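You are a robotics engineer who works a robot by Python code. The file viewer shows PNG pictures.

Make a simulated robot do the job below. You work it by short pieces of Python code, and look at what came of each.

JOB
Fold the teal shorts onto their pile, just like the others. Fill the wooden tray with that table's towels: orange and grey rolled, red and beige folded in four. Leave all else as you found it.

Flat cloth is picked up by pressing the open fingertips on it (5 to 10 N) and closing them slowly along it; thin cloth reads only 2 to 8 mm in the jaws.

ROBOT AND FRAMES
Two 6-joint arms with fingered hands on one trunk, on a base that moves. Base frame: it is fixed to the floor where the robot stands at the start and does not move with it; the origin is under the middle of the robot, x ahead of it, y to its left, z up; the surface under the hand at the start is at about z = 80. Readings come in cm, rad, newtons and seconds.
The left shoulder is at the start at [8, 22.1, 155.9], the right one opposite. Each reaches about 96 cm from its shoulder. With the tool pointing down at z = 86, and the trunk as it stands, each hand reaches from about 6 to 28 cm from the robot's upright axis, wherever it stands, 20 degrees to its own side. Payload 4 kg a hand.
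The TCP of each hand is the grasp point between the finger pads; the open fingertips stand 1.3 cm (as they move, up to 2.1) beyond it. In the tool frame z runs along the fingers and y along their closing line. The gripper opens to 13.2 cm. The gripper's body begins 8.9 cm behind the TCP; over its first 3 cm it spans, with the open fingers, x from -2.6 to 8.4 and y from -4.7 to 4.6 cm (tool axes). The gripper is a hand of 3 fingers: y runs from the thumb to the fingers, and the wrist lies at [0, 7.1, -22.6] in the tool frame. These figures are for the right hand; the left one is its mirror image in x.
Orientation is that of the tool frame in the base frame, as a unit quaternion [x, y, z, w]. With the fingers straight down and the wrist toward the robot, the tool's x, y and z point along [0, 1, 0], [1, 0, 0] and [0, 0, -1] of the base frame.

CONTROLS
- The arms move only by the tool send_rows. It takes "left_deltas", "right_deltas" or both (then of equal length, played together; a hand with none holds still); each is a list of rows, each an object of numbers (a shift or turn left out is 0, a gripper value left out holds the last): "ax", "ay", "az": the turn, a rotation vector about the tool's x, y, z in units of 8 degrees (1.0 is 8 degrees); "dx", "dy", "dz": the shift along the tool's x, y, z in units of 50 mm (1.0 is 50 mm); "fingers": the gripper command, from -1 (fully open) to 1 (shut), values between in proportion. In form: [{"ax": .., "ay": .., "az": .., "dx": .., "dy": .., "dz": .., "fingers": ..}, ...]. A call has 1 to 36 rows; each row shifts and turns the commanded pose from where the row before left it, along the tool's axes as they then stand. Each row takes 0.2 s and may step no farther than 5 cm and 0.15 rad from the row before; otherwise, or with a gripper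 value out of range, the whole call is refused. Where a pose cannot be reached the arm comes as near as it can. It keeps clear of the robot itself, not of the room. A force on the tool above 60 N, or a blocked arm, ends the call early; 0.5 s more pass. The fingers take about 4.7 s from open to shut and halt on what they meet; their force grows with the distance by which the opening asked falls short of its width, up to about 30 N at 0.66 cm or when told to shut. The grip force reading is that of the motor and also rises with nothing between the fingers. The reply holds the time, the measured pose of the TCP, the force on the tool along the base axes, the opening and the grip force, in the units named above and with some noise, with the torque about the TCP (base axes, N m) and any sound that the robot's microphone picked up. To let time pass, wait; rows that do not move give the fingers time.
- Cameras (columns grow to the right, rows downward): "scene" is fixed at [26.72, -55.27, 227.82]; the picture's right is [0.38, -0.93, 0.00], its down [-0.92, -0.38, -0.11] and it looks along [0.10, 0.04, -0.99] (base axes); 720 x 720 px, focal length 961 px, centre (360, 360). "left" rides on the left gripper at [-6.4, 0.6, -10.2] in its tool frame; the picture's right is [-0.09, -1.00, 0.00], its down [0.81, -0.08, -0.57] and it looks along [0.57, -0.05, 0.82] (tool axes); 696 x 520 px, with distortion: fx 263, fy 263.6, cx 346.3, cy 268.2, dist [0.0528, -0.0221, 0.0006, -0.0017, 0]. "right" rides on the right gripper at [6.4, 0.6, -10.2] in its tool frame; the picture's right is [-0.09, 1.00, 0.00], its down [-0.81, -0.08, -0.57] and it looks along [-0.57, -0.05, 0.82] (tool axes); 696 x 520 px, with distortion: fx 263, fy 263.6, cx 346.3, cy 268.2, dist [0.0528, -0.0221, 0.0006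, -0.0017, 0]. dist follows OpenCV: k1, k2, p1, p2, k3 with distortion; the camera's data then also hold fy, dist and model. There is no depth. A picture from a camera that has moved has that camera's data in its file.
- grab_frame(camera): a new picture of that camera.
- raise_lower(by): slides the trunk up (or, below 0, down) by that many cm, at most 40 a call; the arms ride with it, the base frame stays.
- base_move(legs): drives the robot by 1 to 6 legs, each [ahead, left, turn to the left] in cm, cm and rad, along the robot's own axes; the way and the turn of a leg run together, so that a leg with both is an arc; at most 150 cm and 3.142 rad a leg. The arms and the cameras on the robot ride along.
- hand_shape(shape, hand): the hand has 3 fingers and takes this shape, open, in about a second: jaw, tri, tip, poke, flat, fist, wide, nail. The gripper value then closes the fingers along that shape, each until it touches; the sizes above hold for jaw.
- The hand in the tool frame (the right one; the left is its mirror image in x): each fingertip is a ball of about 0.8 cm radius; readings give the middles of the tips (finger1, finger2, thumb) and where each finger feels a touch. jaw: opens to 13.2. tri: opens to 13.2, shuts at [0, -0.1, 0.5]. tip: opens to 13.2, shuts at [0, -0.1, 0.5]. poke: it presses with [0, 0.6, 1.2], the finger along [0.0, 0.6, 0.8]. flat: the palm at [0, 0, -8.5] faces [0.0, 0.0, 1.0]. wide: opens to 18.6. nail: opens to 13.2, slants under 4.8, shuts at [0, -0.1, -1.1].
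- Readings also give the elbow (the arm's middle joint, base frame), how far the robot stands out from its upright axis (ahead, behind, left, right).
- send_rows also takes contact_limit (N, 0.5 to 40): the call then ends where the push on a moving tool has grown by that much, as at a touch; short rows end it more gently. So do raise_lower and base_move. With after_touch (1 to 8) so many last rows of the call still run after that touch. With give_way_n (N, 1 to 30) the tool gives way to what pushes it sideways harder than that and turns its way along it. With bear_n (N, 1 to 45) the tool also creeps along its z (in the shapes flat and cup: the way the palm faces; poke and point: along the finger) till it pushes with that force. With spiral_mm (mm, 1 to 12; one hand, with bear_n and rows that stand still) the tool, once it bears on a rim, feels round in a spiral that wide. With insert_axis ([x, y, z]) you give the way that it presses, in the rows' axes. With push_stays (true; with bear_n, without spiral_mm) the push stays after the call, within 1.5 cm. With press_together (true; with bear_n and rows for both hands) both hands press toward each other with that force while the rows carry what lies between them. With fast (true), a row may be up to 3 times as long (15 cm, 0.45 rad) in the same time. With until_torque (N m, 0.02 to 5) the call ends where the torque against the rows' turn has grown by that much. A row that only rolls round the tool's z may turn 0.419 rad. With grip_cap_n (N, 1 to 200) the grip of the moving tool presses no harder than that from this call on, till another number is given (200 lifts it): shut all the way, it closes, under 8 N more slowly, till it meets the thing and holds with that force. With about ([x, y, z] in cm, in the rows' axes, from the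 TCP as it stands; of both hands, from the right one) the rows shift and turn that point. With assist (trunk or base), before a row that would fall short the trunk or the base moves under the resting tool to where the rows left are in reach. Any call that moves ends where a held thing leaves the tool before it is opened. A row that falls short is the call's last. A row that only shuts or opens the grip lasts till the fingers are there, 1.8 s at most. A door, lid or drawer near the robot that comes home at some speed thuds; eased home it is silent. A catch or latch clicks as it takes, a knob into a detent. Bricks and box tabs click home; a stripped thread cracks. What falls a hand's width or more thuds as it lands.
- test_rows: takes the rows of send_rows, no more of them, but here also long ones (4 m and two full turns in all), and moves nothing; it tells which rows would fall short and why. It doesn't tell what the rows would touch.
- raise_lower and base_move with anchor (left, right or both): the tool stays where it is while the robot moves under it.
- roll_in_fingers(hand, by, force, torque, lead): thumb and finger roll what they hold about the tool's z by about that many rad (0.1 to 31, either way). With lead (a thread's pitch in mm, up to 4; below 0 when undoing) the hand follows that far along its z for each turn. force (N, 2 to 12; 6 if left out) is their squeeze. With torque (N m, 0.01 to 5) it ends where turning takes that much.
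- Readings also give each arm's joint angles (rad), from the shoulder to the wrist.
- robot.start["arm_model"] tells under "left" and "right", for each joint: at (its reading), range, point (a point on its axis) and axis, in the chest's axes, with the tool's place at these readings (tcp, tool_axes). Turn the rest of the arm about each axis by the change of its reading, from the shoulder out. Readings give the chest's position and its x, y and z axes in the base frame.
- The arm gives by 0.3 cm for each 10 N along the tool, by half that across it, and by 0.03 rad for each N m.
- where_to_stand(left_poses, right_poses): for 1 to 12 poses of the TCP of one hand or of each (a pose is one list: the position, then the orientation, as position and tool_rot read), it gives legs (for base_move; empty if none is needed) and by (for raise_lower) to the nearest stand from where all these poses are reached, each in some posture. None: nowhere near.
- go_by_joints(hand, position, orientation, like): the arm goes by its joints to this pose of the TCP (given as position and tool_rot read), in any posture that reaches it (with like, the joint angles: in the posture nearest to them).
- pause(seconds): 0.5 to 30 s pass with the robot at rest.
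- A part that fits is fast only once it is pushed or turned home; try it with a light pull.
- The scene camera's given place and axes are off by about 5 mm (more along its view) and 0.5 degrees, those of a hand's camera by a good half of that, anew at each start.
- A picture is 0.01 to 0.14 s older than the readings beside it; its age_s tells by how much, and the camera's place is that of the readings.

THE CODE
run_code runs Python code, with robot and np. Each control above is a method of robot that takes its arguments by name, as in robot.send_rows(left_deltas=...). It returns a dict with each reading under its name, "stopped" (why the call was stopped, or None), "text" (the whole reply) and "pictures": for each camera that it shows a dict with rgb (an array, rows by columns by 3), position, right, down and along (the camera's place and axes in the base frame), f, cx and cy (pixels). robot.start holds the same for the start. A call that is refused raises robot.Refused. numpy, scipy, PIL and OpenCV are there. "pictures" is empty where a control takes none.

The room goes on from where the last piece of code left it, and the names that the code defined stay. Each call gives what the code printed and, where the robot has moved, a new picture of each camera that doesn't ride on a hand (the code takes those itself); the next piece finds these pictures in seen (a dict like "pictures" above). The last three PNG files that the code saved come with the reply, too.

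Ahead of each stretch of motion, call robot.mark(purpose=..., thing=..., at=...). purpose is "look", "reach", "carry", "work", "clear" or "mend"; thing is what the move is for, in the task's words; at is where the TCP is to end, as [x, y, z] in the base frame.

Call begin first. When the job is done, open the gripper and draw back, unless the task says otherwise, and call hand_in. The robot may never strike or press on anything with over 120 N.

Request:
begin()

```text
The code runs in /workdir/runs/start0.
t: 0.0
left_position: [48.25, -9.19, 92.63]
left_tool_rot: [0.707, 0.707, 0.0, -0.001]
left_wrist_force: [0.0, 0.0, 0.0]
left_ft_torque: [0.0, 0.0, 0.0]
left_gripper_width: 13.18
left_grip_force: 0.0
left_shape: jaw
left_fingertips: [[-1.18, 7.41, 0.49], [1.24, 7.38, 0.57], [-0.02, -7.47, 0.4]]
left_joint angles: [-0.585, 0.59, 0.0, 0.75, 0.387, -1.925, 0.609]
left_elbow: [28.0, 8.9, 126.9]
right_position: [38.56, -56.04, 93.09]
right_tool_rot: [0.707, 0.707, 0.0, 0.0]
right_wrist_force: [0.0, 0.0, 0.0]
right_ft_torque: [0.0, 0.0, 0.0]
right_gripper_width: 13.18
right_grip_force: 0.1
right_shape: jaw
right_fingertips: [[1.17, 7.42, 0.5], [-1.12, 7.34, 0.5], [-0.04, -7.56, 0.39]]
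right_joint angles: [0.735, 0.353, 0.0, 1.148, -0.494, -2.005, -0.829]
right_elbow: [20.3, -33.2, 122.0]
trunk travel left (down, up): [-81.2, 2.8]
robot x, y, heading: [0.04, 0.13, 0.004]
stands out: [62.0, 29.0, 32.0, 62.0]
chest position: [0.39, -0.27, 155.91]
chest axes: [[1.0, 0.0, -0.0025], [0.0, 1.0, 0.0017], [0.0025, -0.0017, 1.0]]
at 0 s; pictures: scene
```

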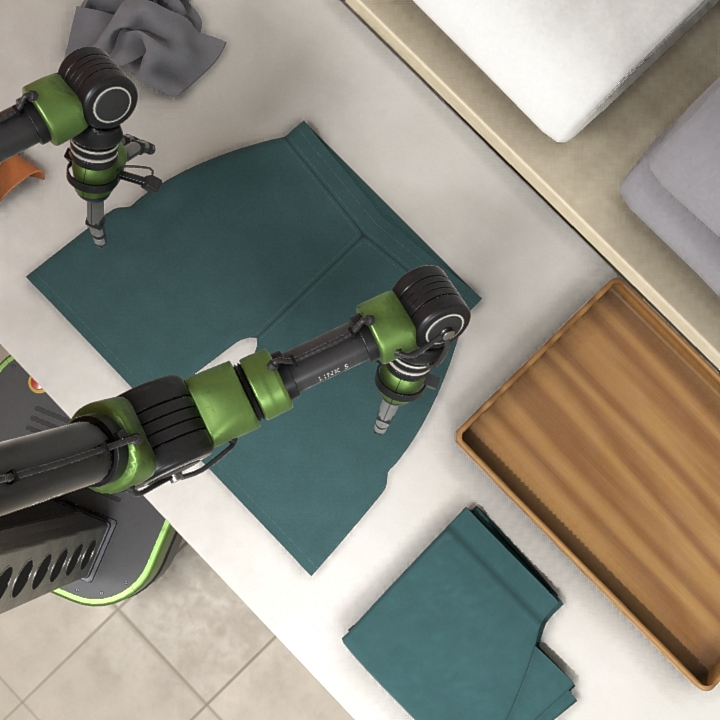

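```python
from PIL import Image
import cv2, os
print(robot.start.keys())
print(robot.start['text'])
print(robot.start['arm_model'])
sc=robot.start['pictures']['scene']
print({k:v for k,v in sc.items() if k!='rgb'})
for c in ['left','right']:
    r=robot.grab_frame(camera=c)
    p=r['pictures'][c]
    print({k:v for k,v in p.items() if k!='rgb'})
    Image.fromarray(p['rgb']).resize((1392,1040),Image.LANCZOS).save(c+'.png')
Image.fromarray(sc['rgb']).resize((1440,1440),Image.LANCZOS).save('sc.png')
```

```text
dict_keys(['stopped', 'text', 't', 'left_position', 'left_tool_rot', 'left_wrist_force', 'left_ft_torque', 'left_gripper_width', 'left_grip_force', 'left_shape', 'left_fingertips', 'left_joint angles', 'left_elbow', 'right_position', 'right_tool_rot', 'right_wrist_force', 'right_ft_torque', 'right_gripper_width', 'right_grip_force', 'right_shape', 'right_fingertips', 'right_joint angles', 'right_elbow', 'trunk travel left (down, up)', 'robot x, y, heading', 'stands out', 'chest position', 'chest axes', 'pictures', 'arm_model'])
t: 0.0
left_position: [48.25, -9.19, 92.63]
left_tool_rot: [0.707, 0.707, 0.0, -0.001]
left_wrist_force: [0.0, 0.0, 0.0]
left_ft_torque: [0.0, 0.0, 0.0]
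left_gripper_width: 13.18
left_grip_force: 0.0
left_shape: jaw
left_fingertips: [[-1.18, 7.41, 0.49], [1.24, 7.38, 0.57], [-0.02, -7.47, 0.4]]
left_joint angles: [-0.585, 0.59, 0.0, 0.75, 0.387, -1.925, 0.609]
left_elbow: [28.0, 8.9, 126.9]
right_position: [38.56, -56.04, 93.09]
right_tool_rot: [0.707, 0.707, 0.0, 0.0]
right_wrist_force: [0.0, 0.0, 0.0]
right_ft_torque: [0.0, 0.0, 0.0]
right_gripper_width: 13.18
right_grip_force: 0.1
right_shape: jaw
right_fingertips: [[1.17, 7.42, 0.5], [-1.12, 7.34, 0.5], [-0.04, -7.56, 0.39]]
right_joint angles: [0.735, 0.353, 0.0, 1.148, -0.494, -2.005, -0.829]
right_elbow: [20.3, -33.2, 122.0]
trunk travel left (down, up): [-81.2, 2.8]
robot x, y, heading: [0.04, 0.13, 0.004]
stands out: [62.0, 29.0, 32.0, 62.0]
chest position: [0.39, -0.27, 155.91]
chest axes: [[1.0, 0.0, -0.0025], [0.0, 1.0, 0.0017], [0.0025, -0.0017, 1.0]]
{'left': {'at': [-0.58381, 0.58922, 0.0, 0.75102, 0.38746, -1.92475, 0.60895], 'range': [[-1.8675, 1.8675], [-1.15192, 2.16421], [0.0, 0.0], [0.03491, 2.56563], [-2.86234, 2.86234], [-2.00713, 2.00713], [-3.00197, 3.00197]], 'point': [[7.58, 22.37, 10.36], [7.61, 22.35, 0.0], [12.85, 18.89, -9.34], [27.7, 9.07, -29.0], [35.88, 3.67, -35.16], [54.79, -8.82, -40.41], [50.3, -8.83, -45.78]], 'axis': [[-0.0025, 0.0017, 1.0], [-0.5513, -0.8343, 0.0], [0.0, 0.0, 0.0], [-0.5513, -0.8343, 0.0], [-0.8128, 0.5371, 0.2255], [-0.4393, -0.8195, 0.3681], [0.6405, 0.0016, 0.768]], 'slides': [False, False, False, False, False, False, False], 'tcp': [47.78, -8.87, -62.99], 'tool_axes': [[0.0001, 1.0, -0.0021], [1.0, -0.0001, 0.003], [0.003, -0.0021, -1.0]]}, 'right': {'at': [0.73513, 0.35273, 0.0, 1.14825, -0.49463, -2.00503, -0.82921], 'range': [[-1.8675, 1.8675], [-1.15192, 2.16421], [0.0, 0.0], [0.03491, 2.56563], [-2.86234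, 2.86234], [-2.00713, 2.00713], [-3.00197, 3.00197]], 'point': [[7.58, -21.8, 10.43], [7.61, -21.82, 0.07], [10.52, -24.44, -10.48], [19.94, -32.95, -33.76], [27.86, -40.1, -38.28], [45.07, -55.67, -39.83], [40.59, -55.68, -45.21]], 'axis': [[0.0025, -0.0017, -1.0], [-0.6707, -0.7417, -0.0004], [0.0, 0.0, 0.0], [-0.6707, -0.7417, -0.0004], [0.7401, -0.6692, -0.0668], [-0.5669, -0.6742, 0.4733], [-0.6396, -0.0019, -0.7687]], 'slides': [False, False, False, False, False, False, False], 'tcp': [38.09, -55.72, -62.42], 'tool_axes': [[0.0, 1.0, -0.0025], [1.0, 0.0, 0.0042], [0.0042, -0.0025, -1.0]]}}
{'position': array([ 26.72, -55.27, 227.82]), 'right': array([ 0.3779, -0.9259,  0.    ]), 'down': array([-0.9205, -0.3757, -0.1075]), 'along': array([ 0.0996,  0.0406, -0.9942]), 'f': 961.1, 'cx': 360.0, 'cy': 360.0, 'age_s': 0.117}
{'position': array([ 48.81, -15.58, 102.78]), 'right': array([-9.957e-01, -9.260e-02, -6.000e-04]), 'down': array([-0.076 ,  0.8139,  0.576 ]), 'along': array([-0.0529,  0.5736, -0.8174]), 'f': 263.0, 'cx': 346.3, 'cy': 268.2, 'fy': 263.6, 'dist': array([ 0.0528, -0.0221,  0.0006, -0.0017,  0.    ]), 'model': 'radial', 'age_s': 0.044}
{'position': array([ 39.18, -49.57, 103.24]), 'right': array([ 0.9957, -0.0925,  0.0015]), 'down': array([-0.0766, -0.8149,  0.5745]), 'along': array([-0.052 , -0.5721, -0.8185]), 'f': 263.0, 'cx': 346.3, 'cy': 268.2, 'fy': 263.6, 'dist': array([ 0.0528, -0.0221,  0.0006, -0.0017,  0.    ]), 'model': 'radial', 'age_s': 0.052}
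at 0 s; pictures: left.png, right.png, sc.png
```

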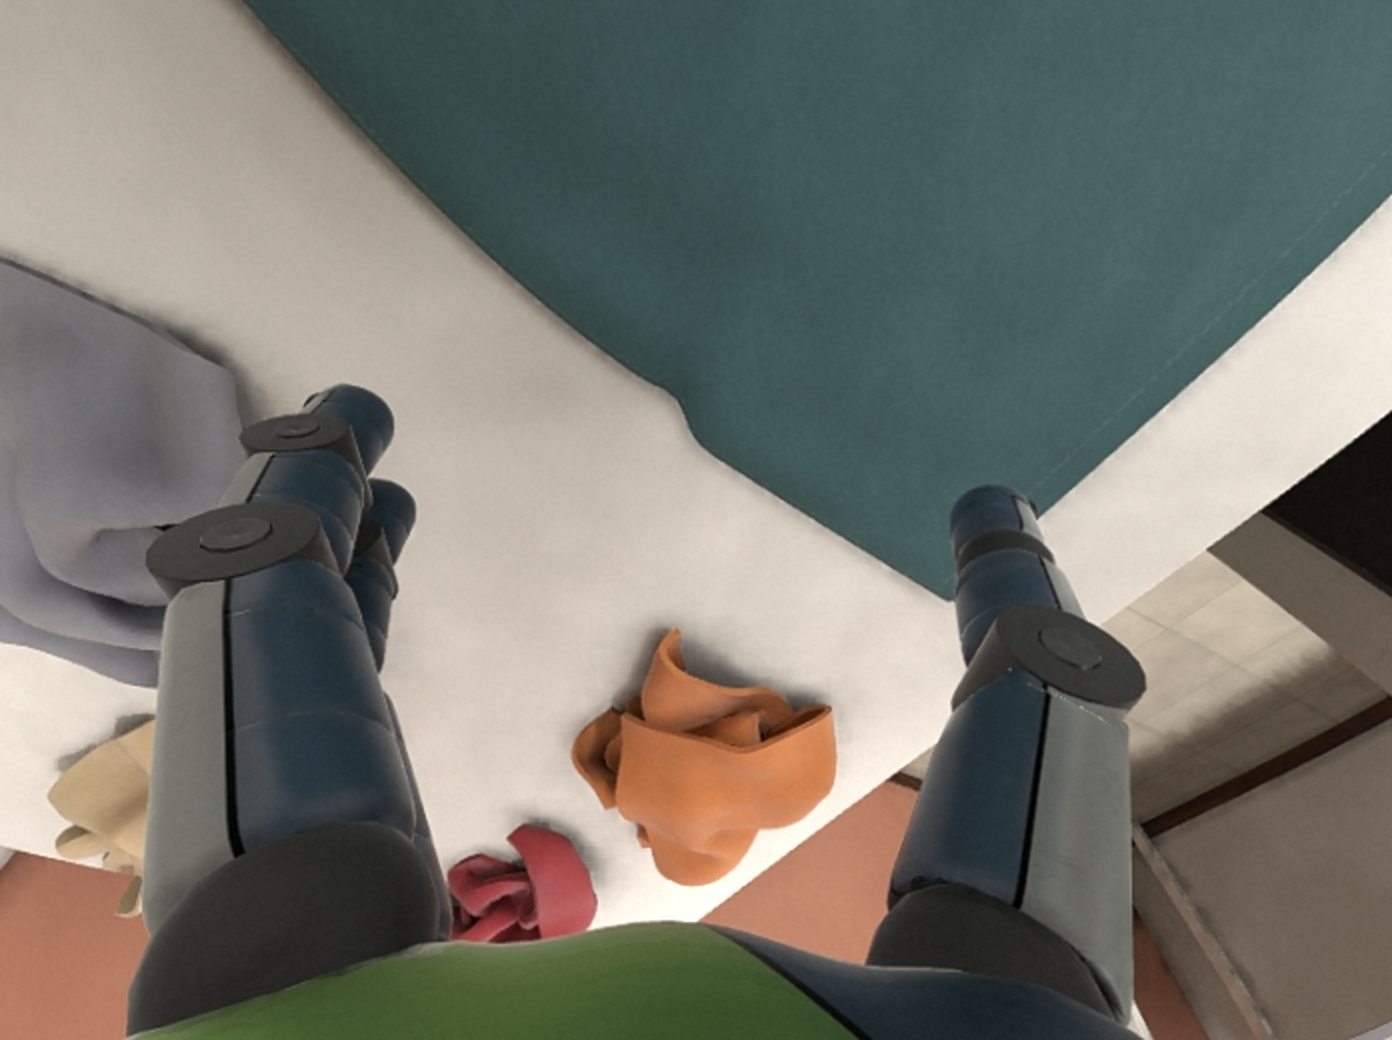

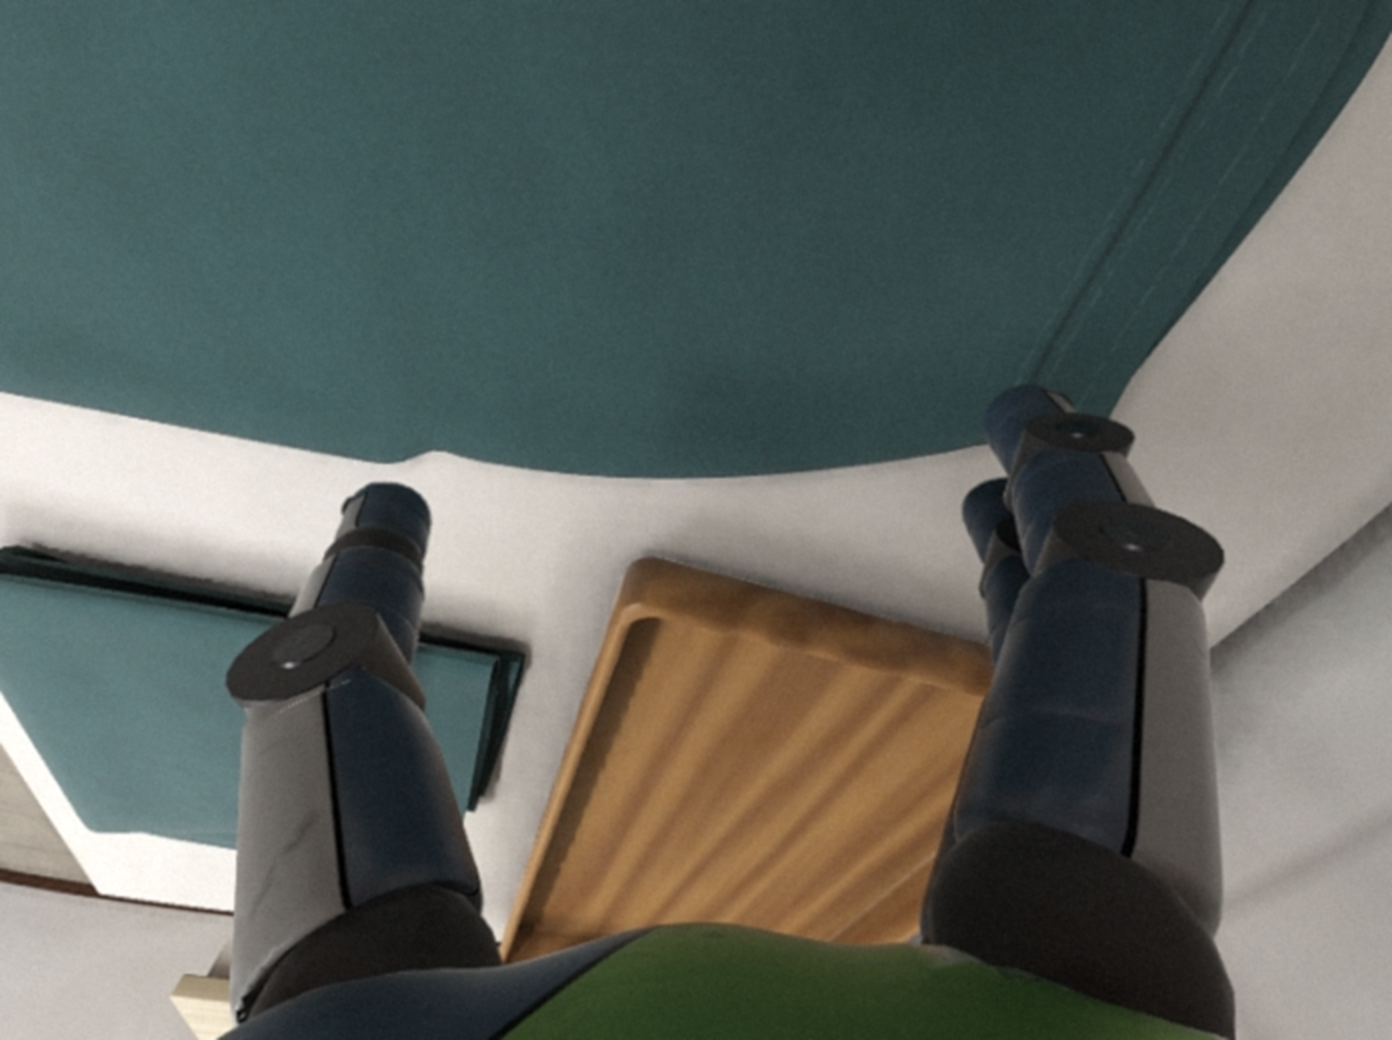

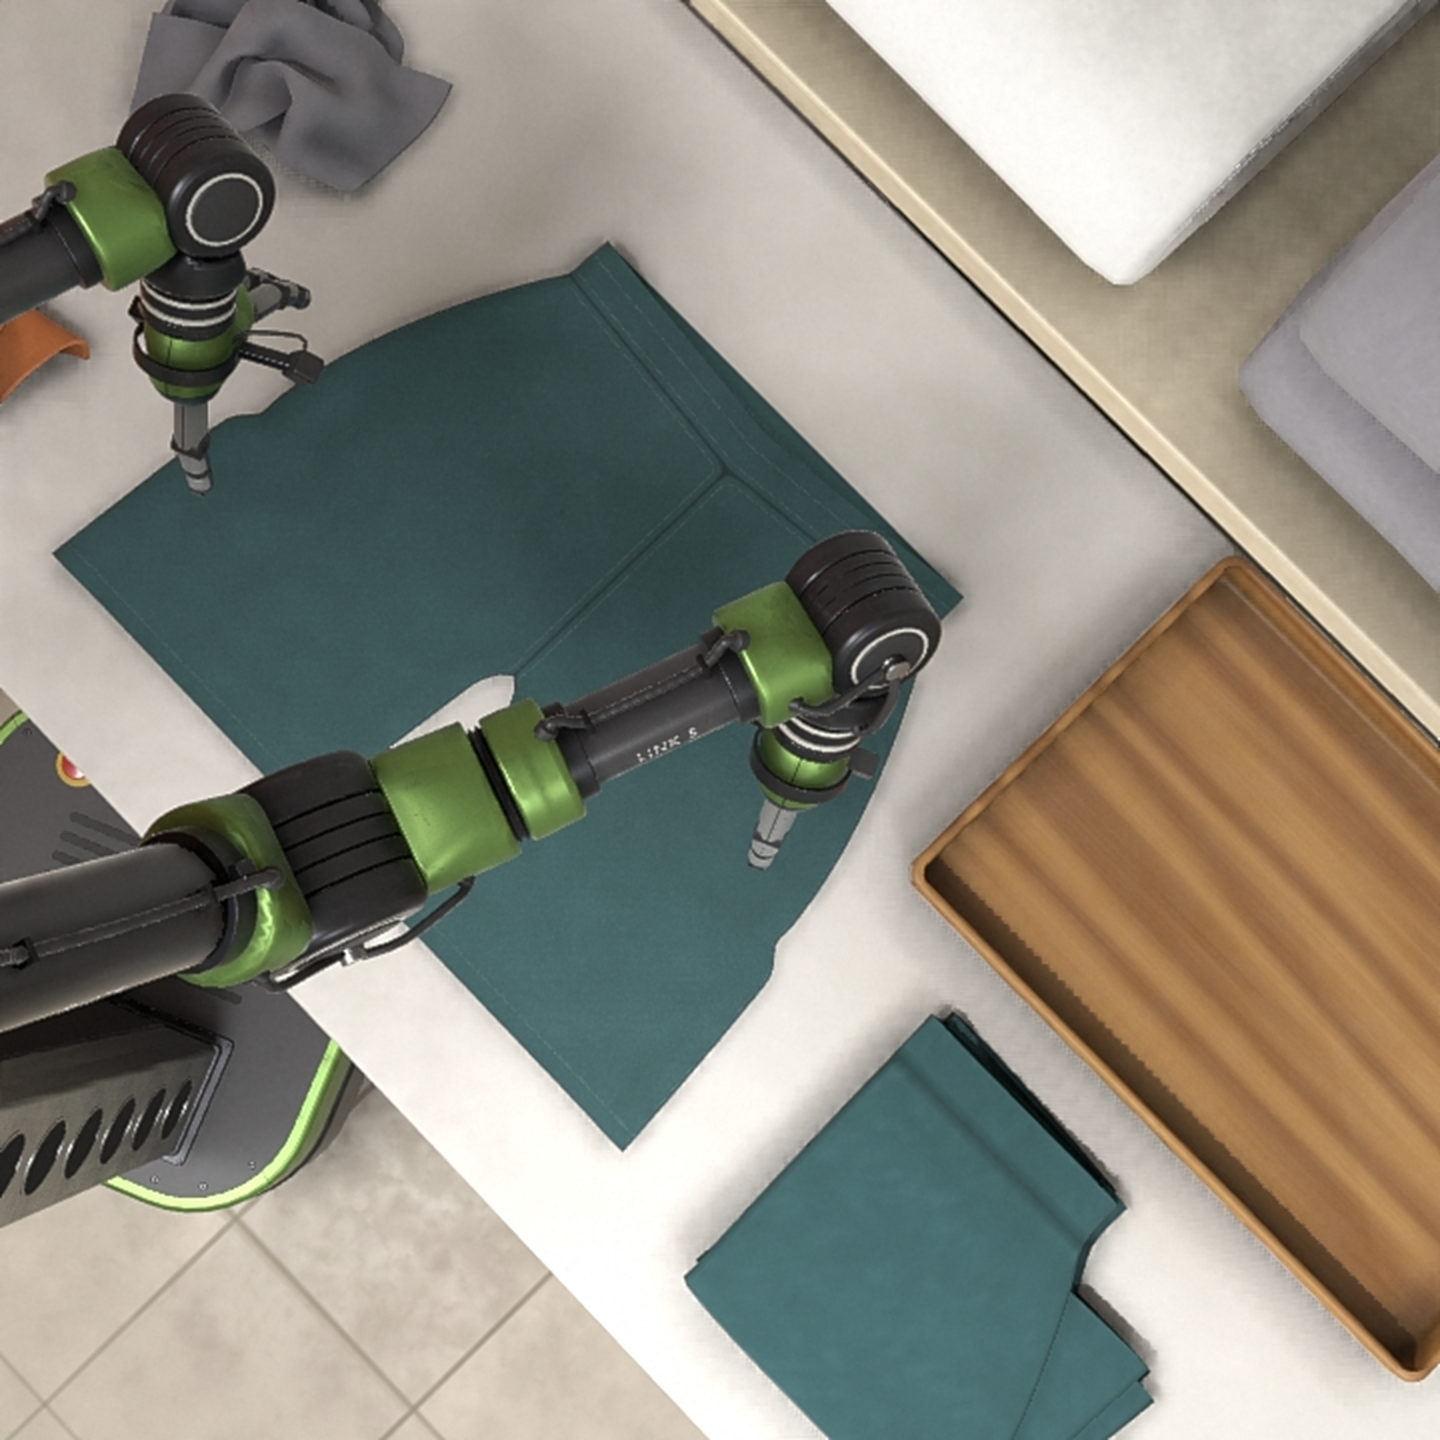

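```python
from scipy.spatial.transform import Rotation as Rot
from PIL import ImageDraw
import json, math
def ray(p,u,v):
    if 'dist' in p:
        K=np.array([[p['f'],0,p['cx']],[0,p.get('fy',p['f']),p['cy']],[0,0,1]])
        x,y=cv2.undistortPoints(np.array([[[u,v]]],float),K,np.array(p['dist']))[0,0]
    else:
        x=(u-p['cx'])/p['f']; y=(v-p['cy'])/p['f']
    return np.array(p['along'])+x*np.array(p['right'])+y*np.array(p['down'])
def px2w(p,u,v,z=80):
    d=ray(p,u,v); o=np.array(p['position']); return o+d*(z-o[2])/d[2]
def w2px(p,P):
    P=np.asarray(P,float); d=P-np.array(p['position'])
    zc=d@np.array(p['along']); x=(d@np.array(p['right']))/zc; y=(d@np.array(p['down']))/zc
    ok=zc>0.1
    if 'dist' in p:
        k1,k2,p1,p2,k3=p['dist']; r2=x*x+y*y; ok=ok&(r2<3.2)
        g=1+k1*r2+k2*r2**2+k3*r2**3
        x,y=x*g+2*p1*x*y+p2*(r2+2*x*x), y*g+p1*(r2+2*y*y)+2*p2*x*y
    u=p['cx']+p['f']*x; v=p['cy']+p.get('fy',p['f'])*y
    return np.where(ok,u,-1e4),np.where(ok,v,-1e4)
S0=sc
L0=robot.grab_frame(camera='left')['pictures']['left']
R0=robot.grab_frame(camera='right')['pictures']['right']
for n,(u,v) in dict(edge1=(0,690),edge2=(700,1430),far1=(690,0),far2=(1230,555),hemL=(53,553),hemR=(624,1149),wL=(608,241),wR=(963,597),crotch=(513,678),trayA=(915,875),trayB=(1228,557),trayC=(1415,1380),p1=(686,1277),p2=(935,1016),p3=(1126,1208),p4=(1152,1400)).items():
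    print(n,px2w(S0,u/2,v/2).round(1))
```

```text
edge1 [22.6  3.3 80. ]
edge2 [ -8.2 -67.9  80. ]
far1 [ 94.7 -24.9  80. ]
far2 [ 68.6 -81.2  80. ]
hemL [34.   3.9 80. ]
hemR [  8.6 -54.8  80. ]
wL [ 73.6 -26.5  80. ]
wR [ 57.6 -63.1  80. ]
crotch [ 38.5 -33.1  80. ]
trayA [ 36.1 -67.6  80. ]
trayB [ 68.4 -81.1  80. ]
trayC [  15.3 -115.9   80. ]
p1 [  1.7 -62.8  80. ]
p2 [ 26.7 -72.9  80. ]
p3 [ 18.9 -91.5  80. ]
p4 [  6.5 -98.3  80. ]
at 0 s; pictures: none, as the robot has not moved
```

```python
TH=math.atan2(-30.8,71.2)
print(np.degrees(TH))
RT=Rot.from_euler('z',TH).as_matrix()  # table->base
def T2B(p): return RT@np.asarray(p,float)
def B2T(p): return RT.T@np.asarray(p,float)
def ortho(p,a0,a1,b0,b1,z=80,s=10,grid=10,interp=cv2.INTER_CUBIC):
    # image up = +a, image left = +b
    H=int((a1-a0)*s); W=int((b1-b0)*s)
    A,B=np.meshgrid(a1-(np.arange(H)+.5)/s,b1-(np.arange(W)+.5)/s,indexing='ij')
    P=np.stack([A,B,np.full_like(A,z)],-1)@RT.T
    u,v=w2px(p,P)
    im=cv2.remap(np.ascontiguousarray(p['rgb']),u.astype(np.float32),v.astype(np.float32),interp)
    if grid: im=drawgrid(im,a0,a1,b0,b1,s,grid)
    return im
def drawgrid(im,a0,a1,b0,b1,s,grid):
    im=np.ascontiguousarray(im); H,W=im.shape[:2]
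    ov=im.copy()
    for a in range(int(math.ceil(a0/grid))*grid,int(a1)+1,grid):
        y=int((a1-a)*s); cv2.line(ov,(0,y),(W,y),(255,255,0),1)
    for b in range(int(math.ceil(b0/grid))*grid,int(b1)+1,grid):
        x=int((b1-b)*s); cv2.line(ov,(x,0),(x,H),(255,255,0),1)
    im=cv2.addWeighted(im,.7,ov,.3,0)
    for a in range(int(math.ceil(a0/grid))*grid,int(a1)+1,grid):
        y=int((a1-a)*s); cv2.putText(im,str(a),(2,y-2),0,.45,(255,0,0),1,cv2.LINE_AA)
    for b in range(int(math.ceil(b0/grid))*grid,int(b1)+1,grid):
        x=int((b1-b)*s); cv2.putText(im,str(b),(x+2,12),0,.45,(0,0,255),1,cv2.LINE_AA)
    return im
def save(im,n): Image.fromarray(im).save(n+'.png')
save(ortho(S0,0,110,-115,50,s=9),'o_sc')
save(ortho(L0,0,110,-30,135,s=9),'o_l')
save(ortho(R0,0,110,-150,15,s=9),'o_r')
```

```text
-23.392549757546398
at 0 s; pictures: o_sc.png, o_l.png, o_r.png
```

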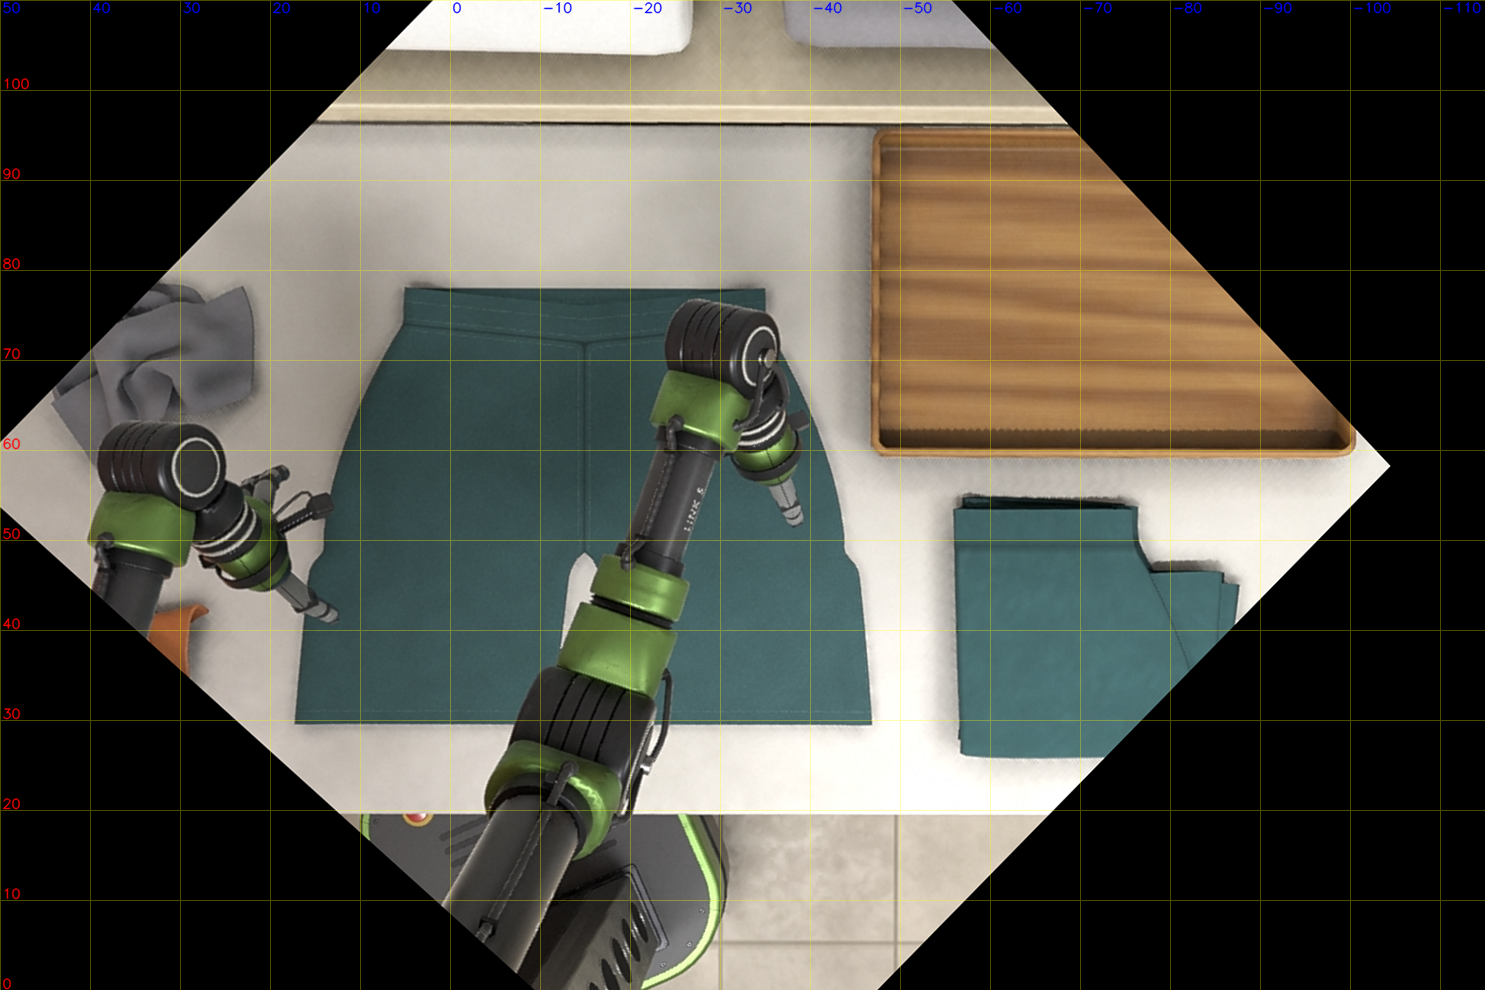

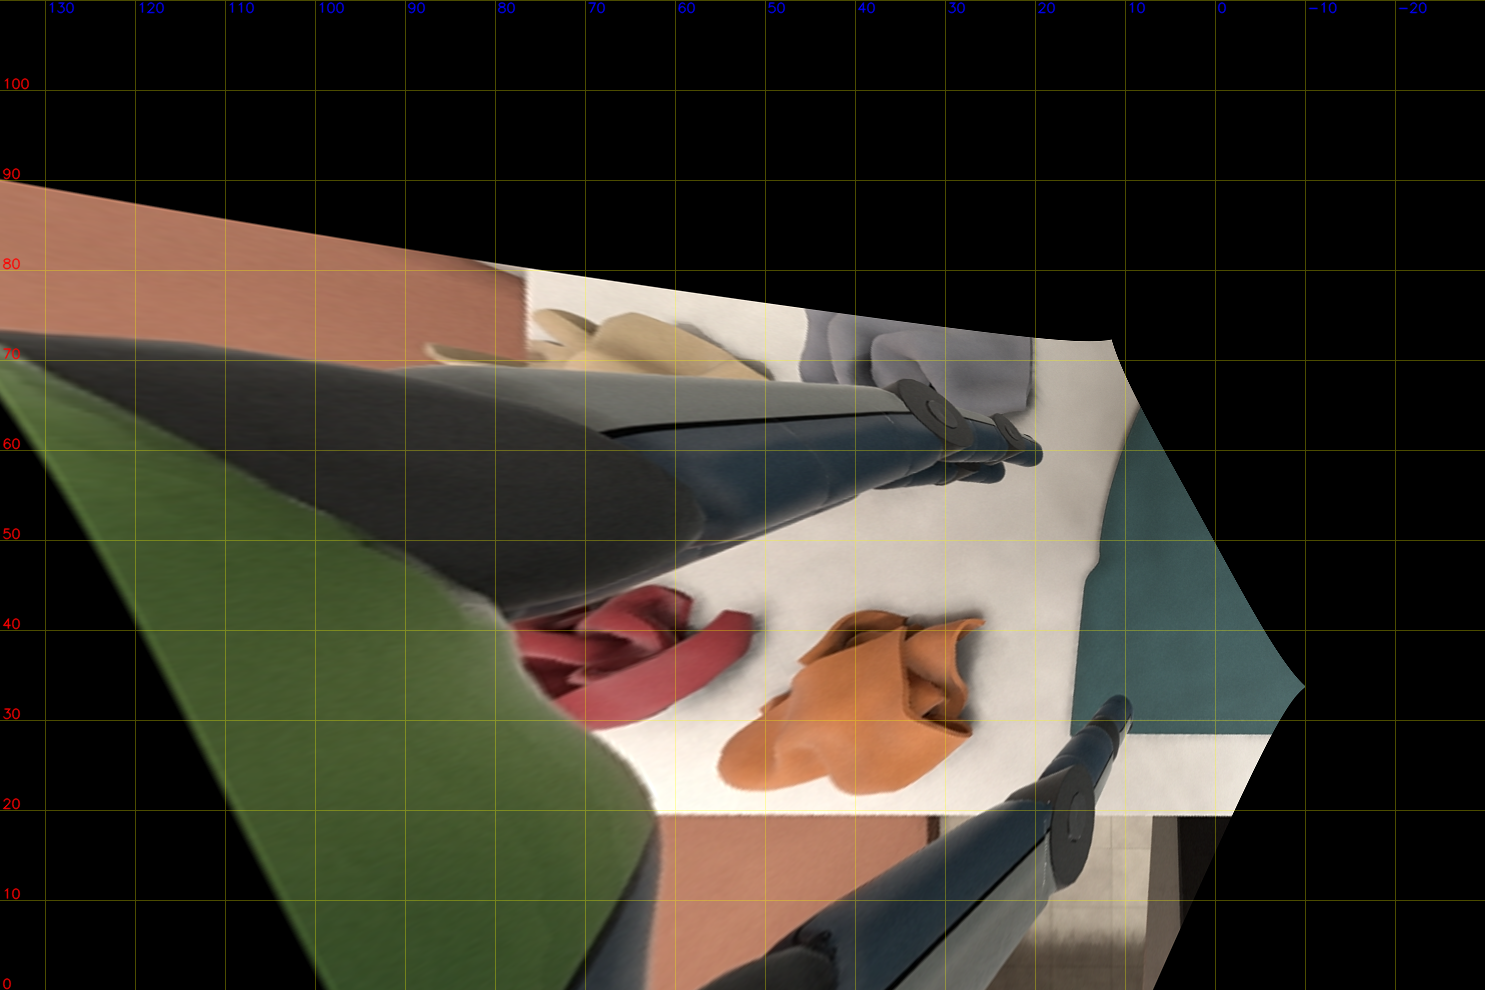

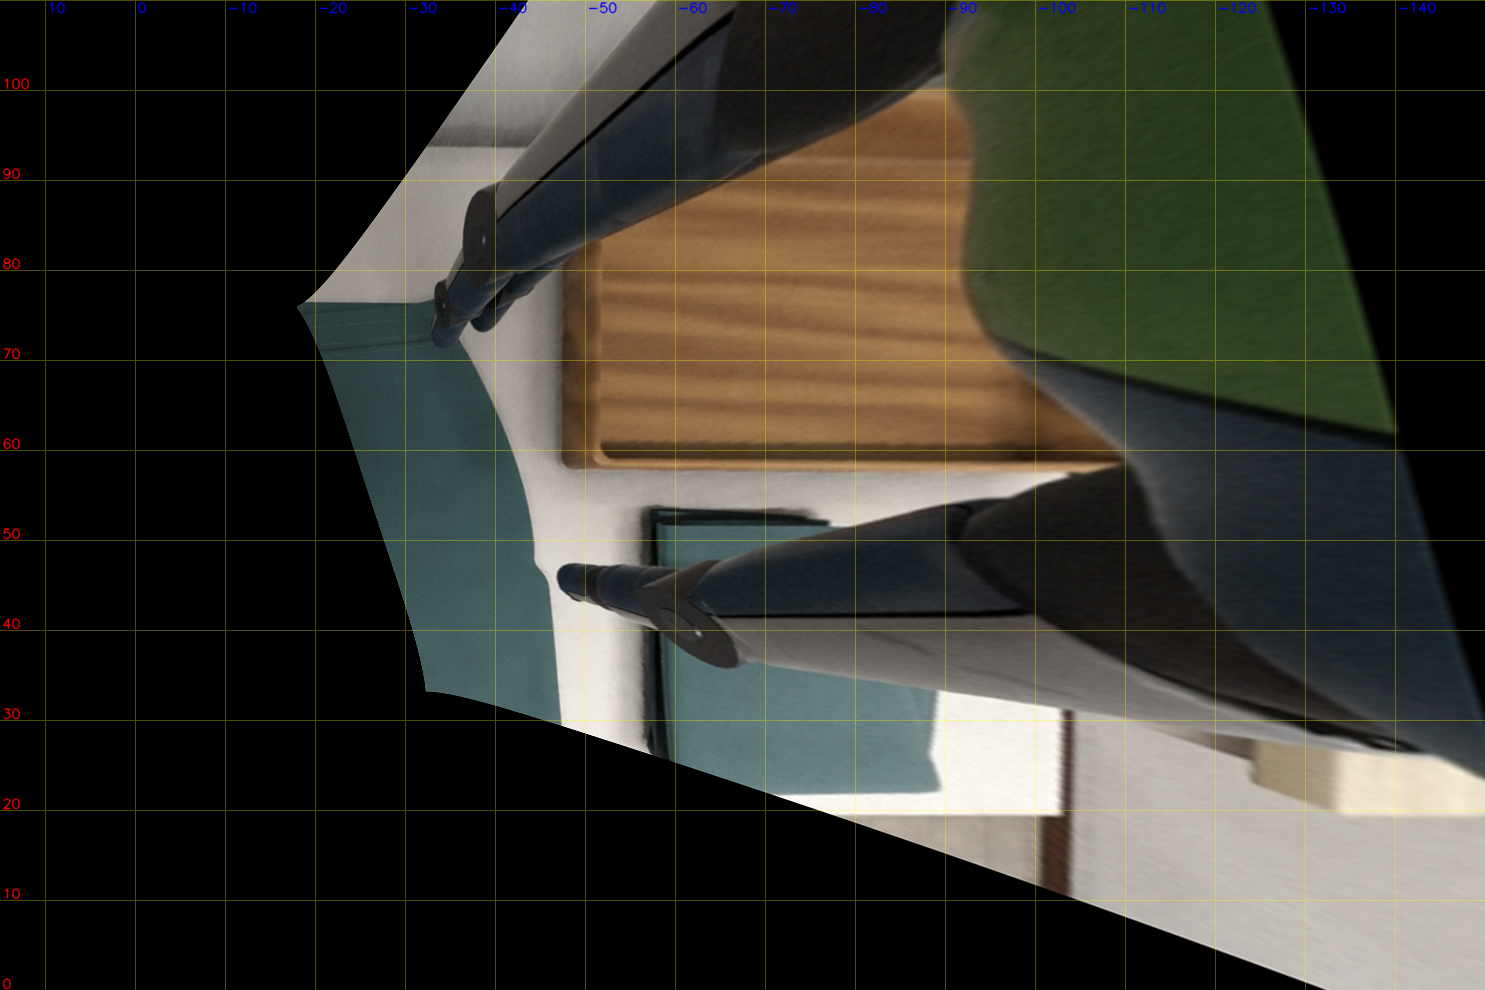

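```python
im=ortho(S0,20,60,-95,-50,z=82,s=30,grid=0)
g=(np.clip(im/255.*1.6,0,1)**0.9*255).astype(np.uint8)
save(drawgrid(g,20,60,-95,-50,30,5),'pile')
c=R0['rgb'][250:460,0:300]
save(cv2.resize((np.clip(c/255.*1.8,0,1)**0.7*255).astype(np.uint8),None,fx=5,fy=5,interpolation=cv2.INTER_CUBIC),'pile_r')
c=S0['rgb'][490:720,330:600]
save(cv2.resize((np.clip(c/255.*1.8,0,1)**0.8*255).astype(np.uint8),None,fx=5,fy=5,interpolation=cv2.INTER_CUBIC),'pile_s')
```

```text
at 0 s; pictures: pile.png, pile_r.png, pile_s.png
```

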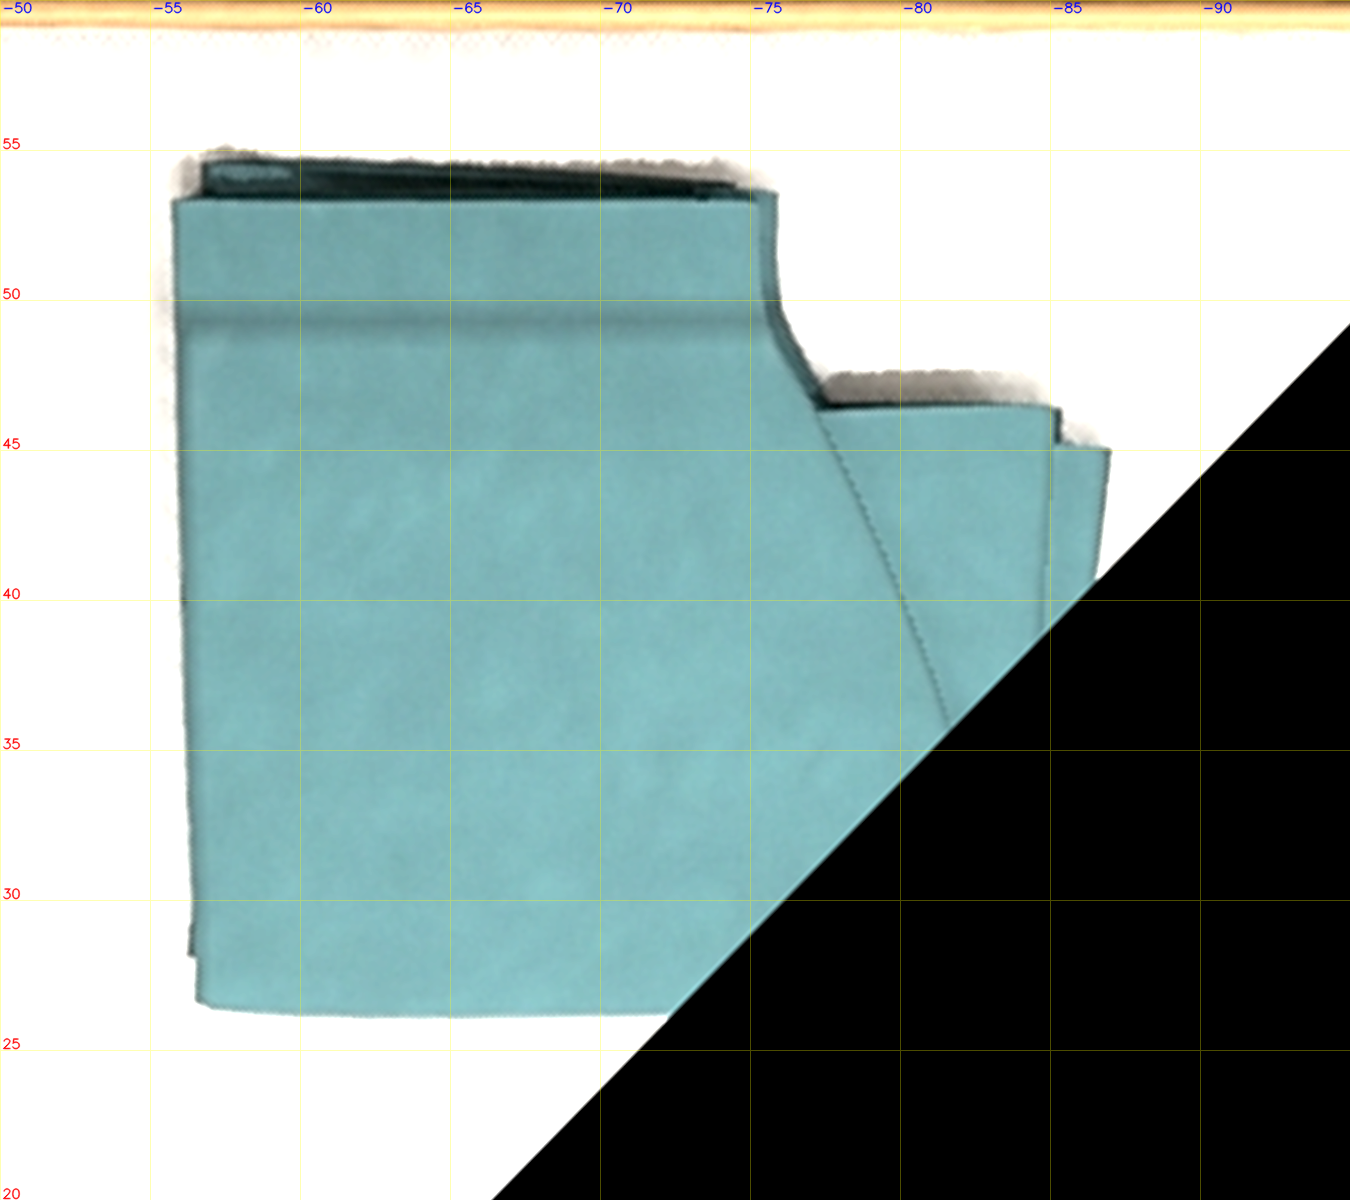

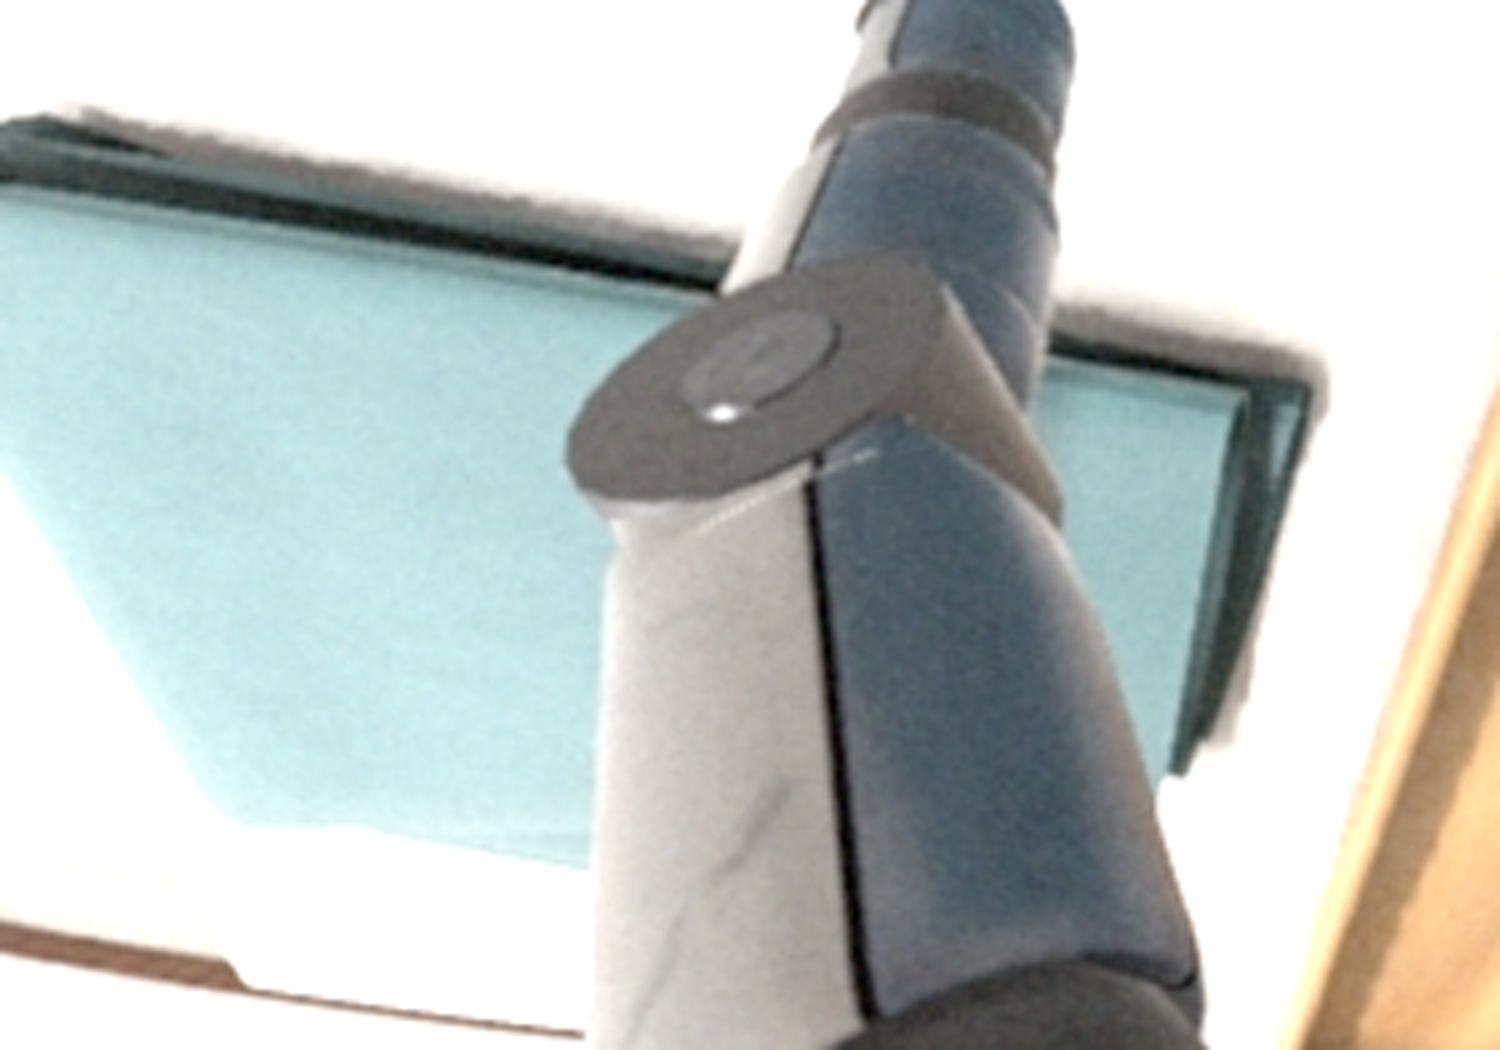

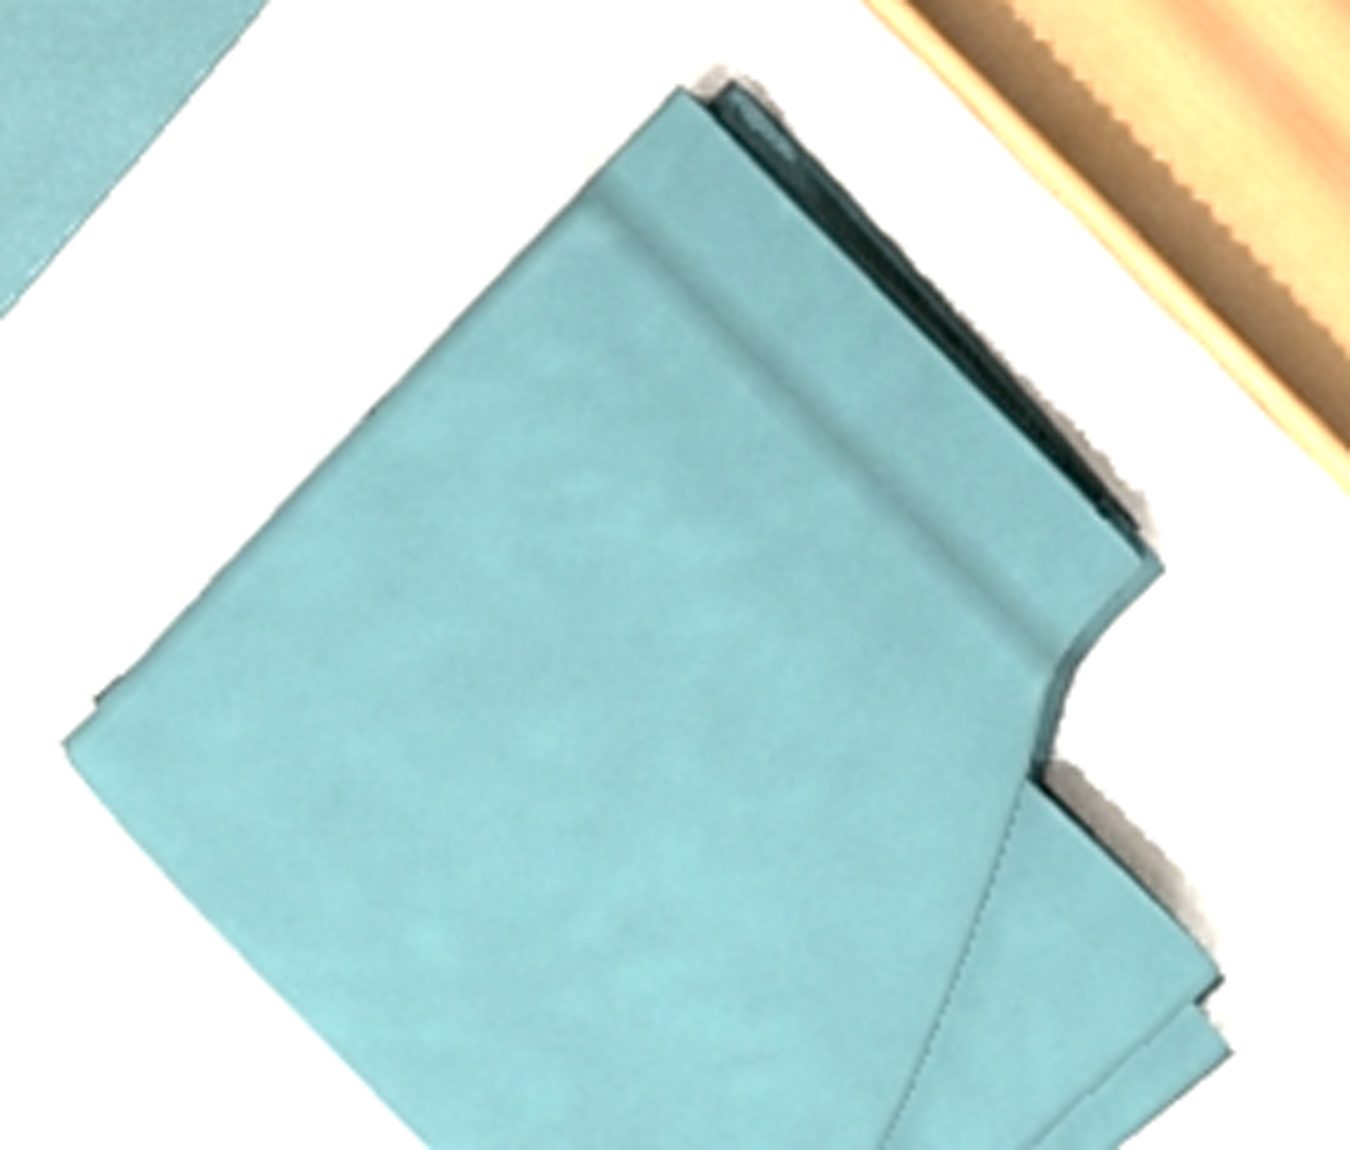

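```python
import time
print(os.cpu_count())
AM=robot.start['arm_model']
def rodr(ax,t):
    ax=np.asarray(ax,float); x,y,z=ax; c,s=math.cos(t),math.sin(t); C=1-c
    return np.array([[c+x*x*C,x*y*C-z*s,x*z*C+y*s],[y*x*C+z*s,c+y*y*C,y*z*C-x*s],[z*x*C-y*s,z*y*C+x*s,c+z*z*C]])
IDX=[0,1,3,4,5,6]
MOD={}
for h in AM:
    m=AM[h]
    ax=np.array([m['axis'][i] for i in IDX]); ax/=np.linalg.norm(ax,axis=1)[:,None]
    U,_,Vt=np.linalg.svd(np.array(m['tool_axes']).T)
    MOD[h]=dict(at=np.array([m['at'][i] for i in IDX]),lo=np.array([m['range'][i][0] for i in IDX]),hi=np.array([m['range'][i][1] for i in IDX]),pt=np.array([m['point'][i] for i in IDX]),ax=ax,tcp=np.array(m['tcp']),R=U@Vt)
def fk(h,q,full=False):
    m=MOD[h]; R=np.eye(3); t=np.zeros(3); pts=[]; axs=[]
    for i in range(6):
        pts.append(R@m['pt'][i]+t); axs.append(R@m['ax'][i])
        Ri=rodr(m['ax'][i],q[i]-m['at'][i]); ti=m['pt'][i]-Ri@m['pt'][i]
        t=R@ti+t; R=R@Ri
    p=R@m['tcp']+t; Rr=R@m['R']
    return (p,Rr,np.array(pts),np.array(axs)) if full else (p,Rr)
def rlog(R):
    v=np.array([R[2,1]-R[1,2],R[0,2]-R[2,0],R[1,0]-R[0,1]])/2; s=np.linalg.norm(v); c=(np.trace(R)-1)/2
    if s<1e-9: return v if c>0 else Rot.from_matrix(R).as_rotvec()
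    return v/s*math.atan2(s,c)
def ik(h,p,R,q0,it=40):
    m=MOD[h]; q=np.array(q0,float)
    for k in range(it):
        pp,RR,pts,axs=fk(h,q,True)
        e=np.r_[p-pp,20*rlog(R@RR.T)]
        if np.linalg.norm(e)<0.01: break
        J=np.vstack([np.cross(axs,pp-pts).T,20*axs.T])
        dq=np.linalg.solve(J.T@J+0.5*np.eye(6),J.T@e)
        n=np.abs(dq).max()
        if n>0.4: dq*=0.4/n
        q=np.clip(q+dq,m['lo'],m['hi'])
    return q,np.linalg.norm(e)
def Rdown(yaw_deg,tilt=0,roll=0):
    # tool y points along azimuth yaw; tilt about tool x, roll about tool y
    c,s=math.cos(math.radians(yaw_deg)),math.sin(math.radians(yaw_deg))
    y=np.array([c,s,0]); z=np.array([0,0,-1.]); x=np.cross(y,z)
    return np.stack([x,y,z],1)@rodr([1,0,0],math.radians(tilt))@rodr([0,1,0],math.radians(roll))
def margin(h,q): return np.minimum(q-MOD[h]['lo'],MOD[h]['hi']-q).min()
for h in MOD: print(h,fk(h,MOD[h]['at'])[0], MOD[h]['at'])
t0=time.time()
# reach map for right arm, chest frame, for trunk drops
for drop in [0,10,20,30]:
    print('drop',drop)
    for x in [25,35,45,55,65,75]:
        row=''
        for y in [20,0,-20,-40]:
            s=''
            for yaw in range(-180,180,30):
                best=False
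                for q0 in ([0.3,0.3,1.2,0,-1.2,0],[0.3,0.3,1.2,0,-1.2,2],[0.3,0.3,1.2,0,-1.2,-2]):
                    q,e=ik('right',np.array([x,y,80.5-155.9+drop]),Rdown(yaw),q0,25)
                    if e<0.1: best=True;break
                s+='#' if best else '.'
            row+=s+'  '
        print(x,row)
print(time.time()-t0)
```

```text
2
left [ 47.78  -8.87 -62.99] [-0.58381  0.58922  0.75102  0.38746 -1.92475  0.60895]
right [ 38.09 -55.72 -62.42] [ 0.73513  0.35273  1.14825 -0.49463 -2.00503 -0.82921]
drop 0
25 #######....#  ############  ############  ############  
35 ##.##.......  ############  ############  ############  
45 ............  #.####...###  .###########  ############  
55 ............  ###........#  .###.....###  ##.......###  
65 ............  ............  ............  ............  
75 ............  ............  ............  ............  
drop 10
25 ########..##  ######....##  #####....###  ###....#####  
35 ##.#########  ######...###  .####...####  ####...####.  
45 ######.....#  #.####...###  .####...####  ####...####.  
55 ###.........  ######..####  .###########  ############  
65 ............  ###........#  .###.....###  ##........##  
75 ............  ............  ............  ............  
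drop 20
25 ######.....#  ######.....#  ####.....###  ##......####  
35 ##.###.....#  #####.....##  .###.....###  ###.....###.  
45 #######..###  #.###.....##  .###.....###  ###.....###.  
55 #####......#  #.###....###  .###.....###  ####....####  
65 .#..........  #####....###  .#####.#####  ####....####  
75 ............  ##..........  .##........#  #..........#  
drop 30
25 ######......  #####.......  ..........#.  ##......####  
35 ##.###.....#  ####.......#  .##.......##  ##.......##.  
45 ######.....#  #.##.......#  .##.......##  ##.......##.  
55 ######...###  #.###.....##  .###......##  ###......###  
65 ####.......#  #####....###  .###.....###  ####....####  
75 ............  ###........#  .###.....###  ###......###  
6.612452983856201
at 0 s; pictures: none, as the robot has not moved
```

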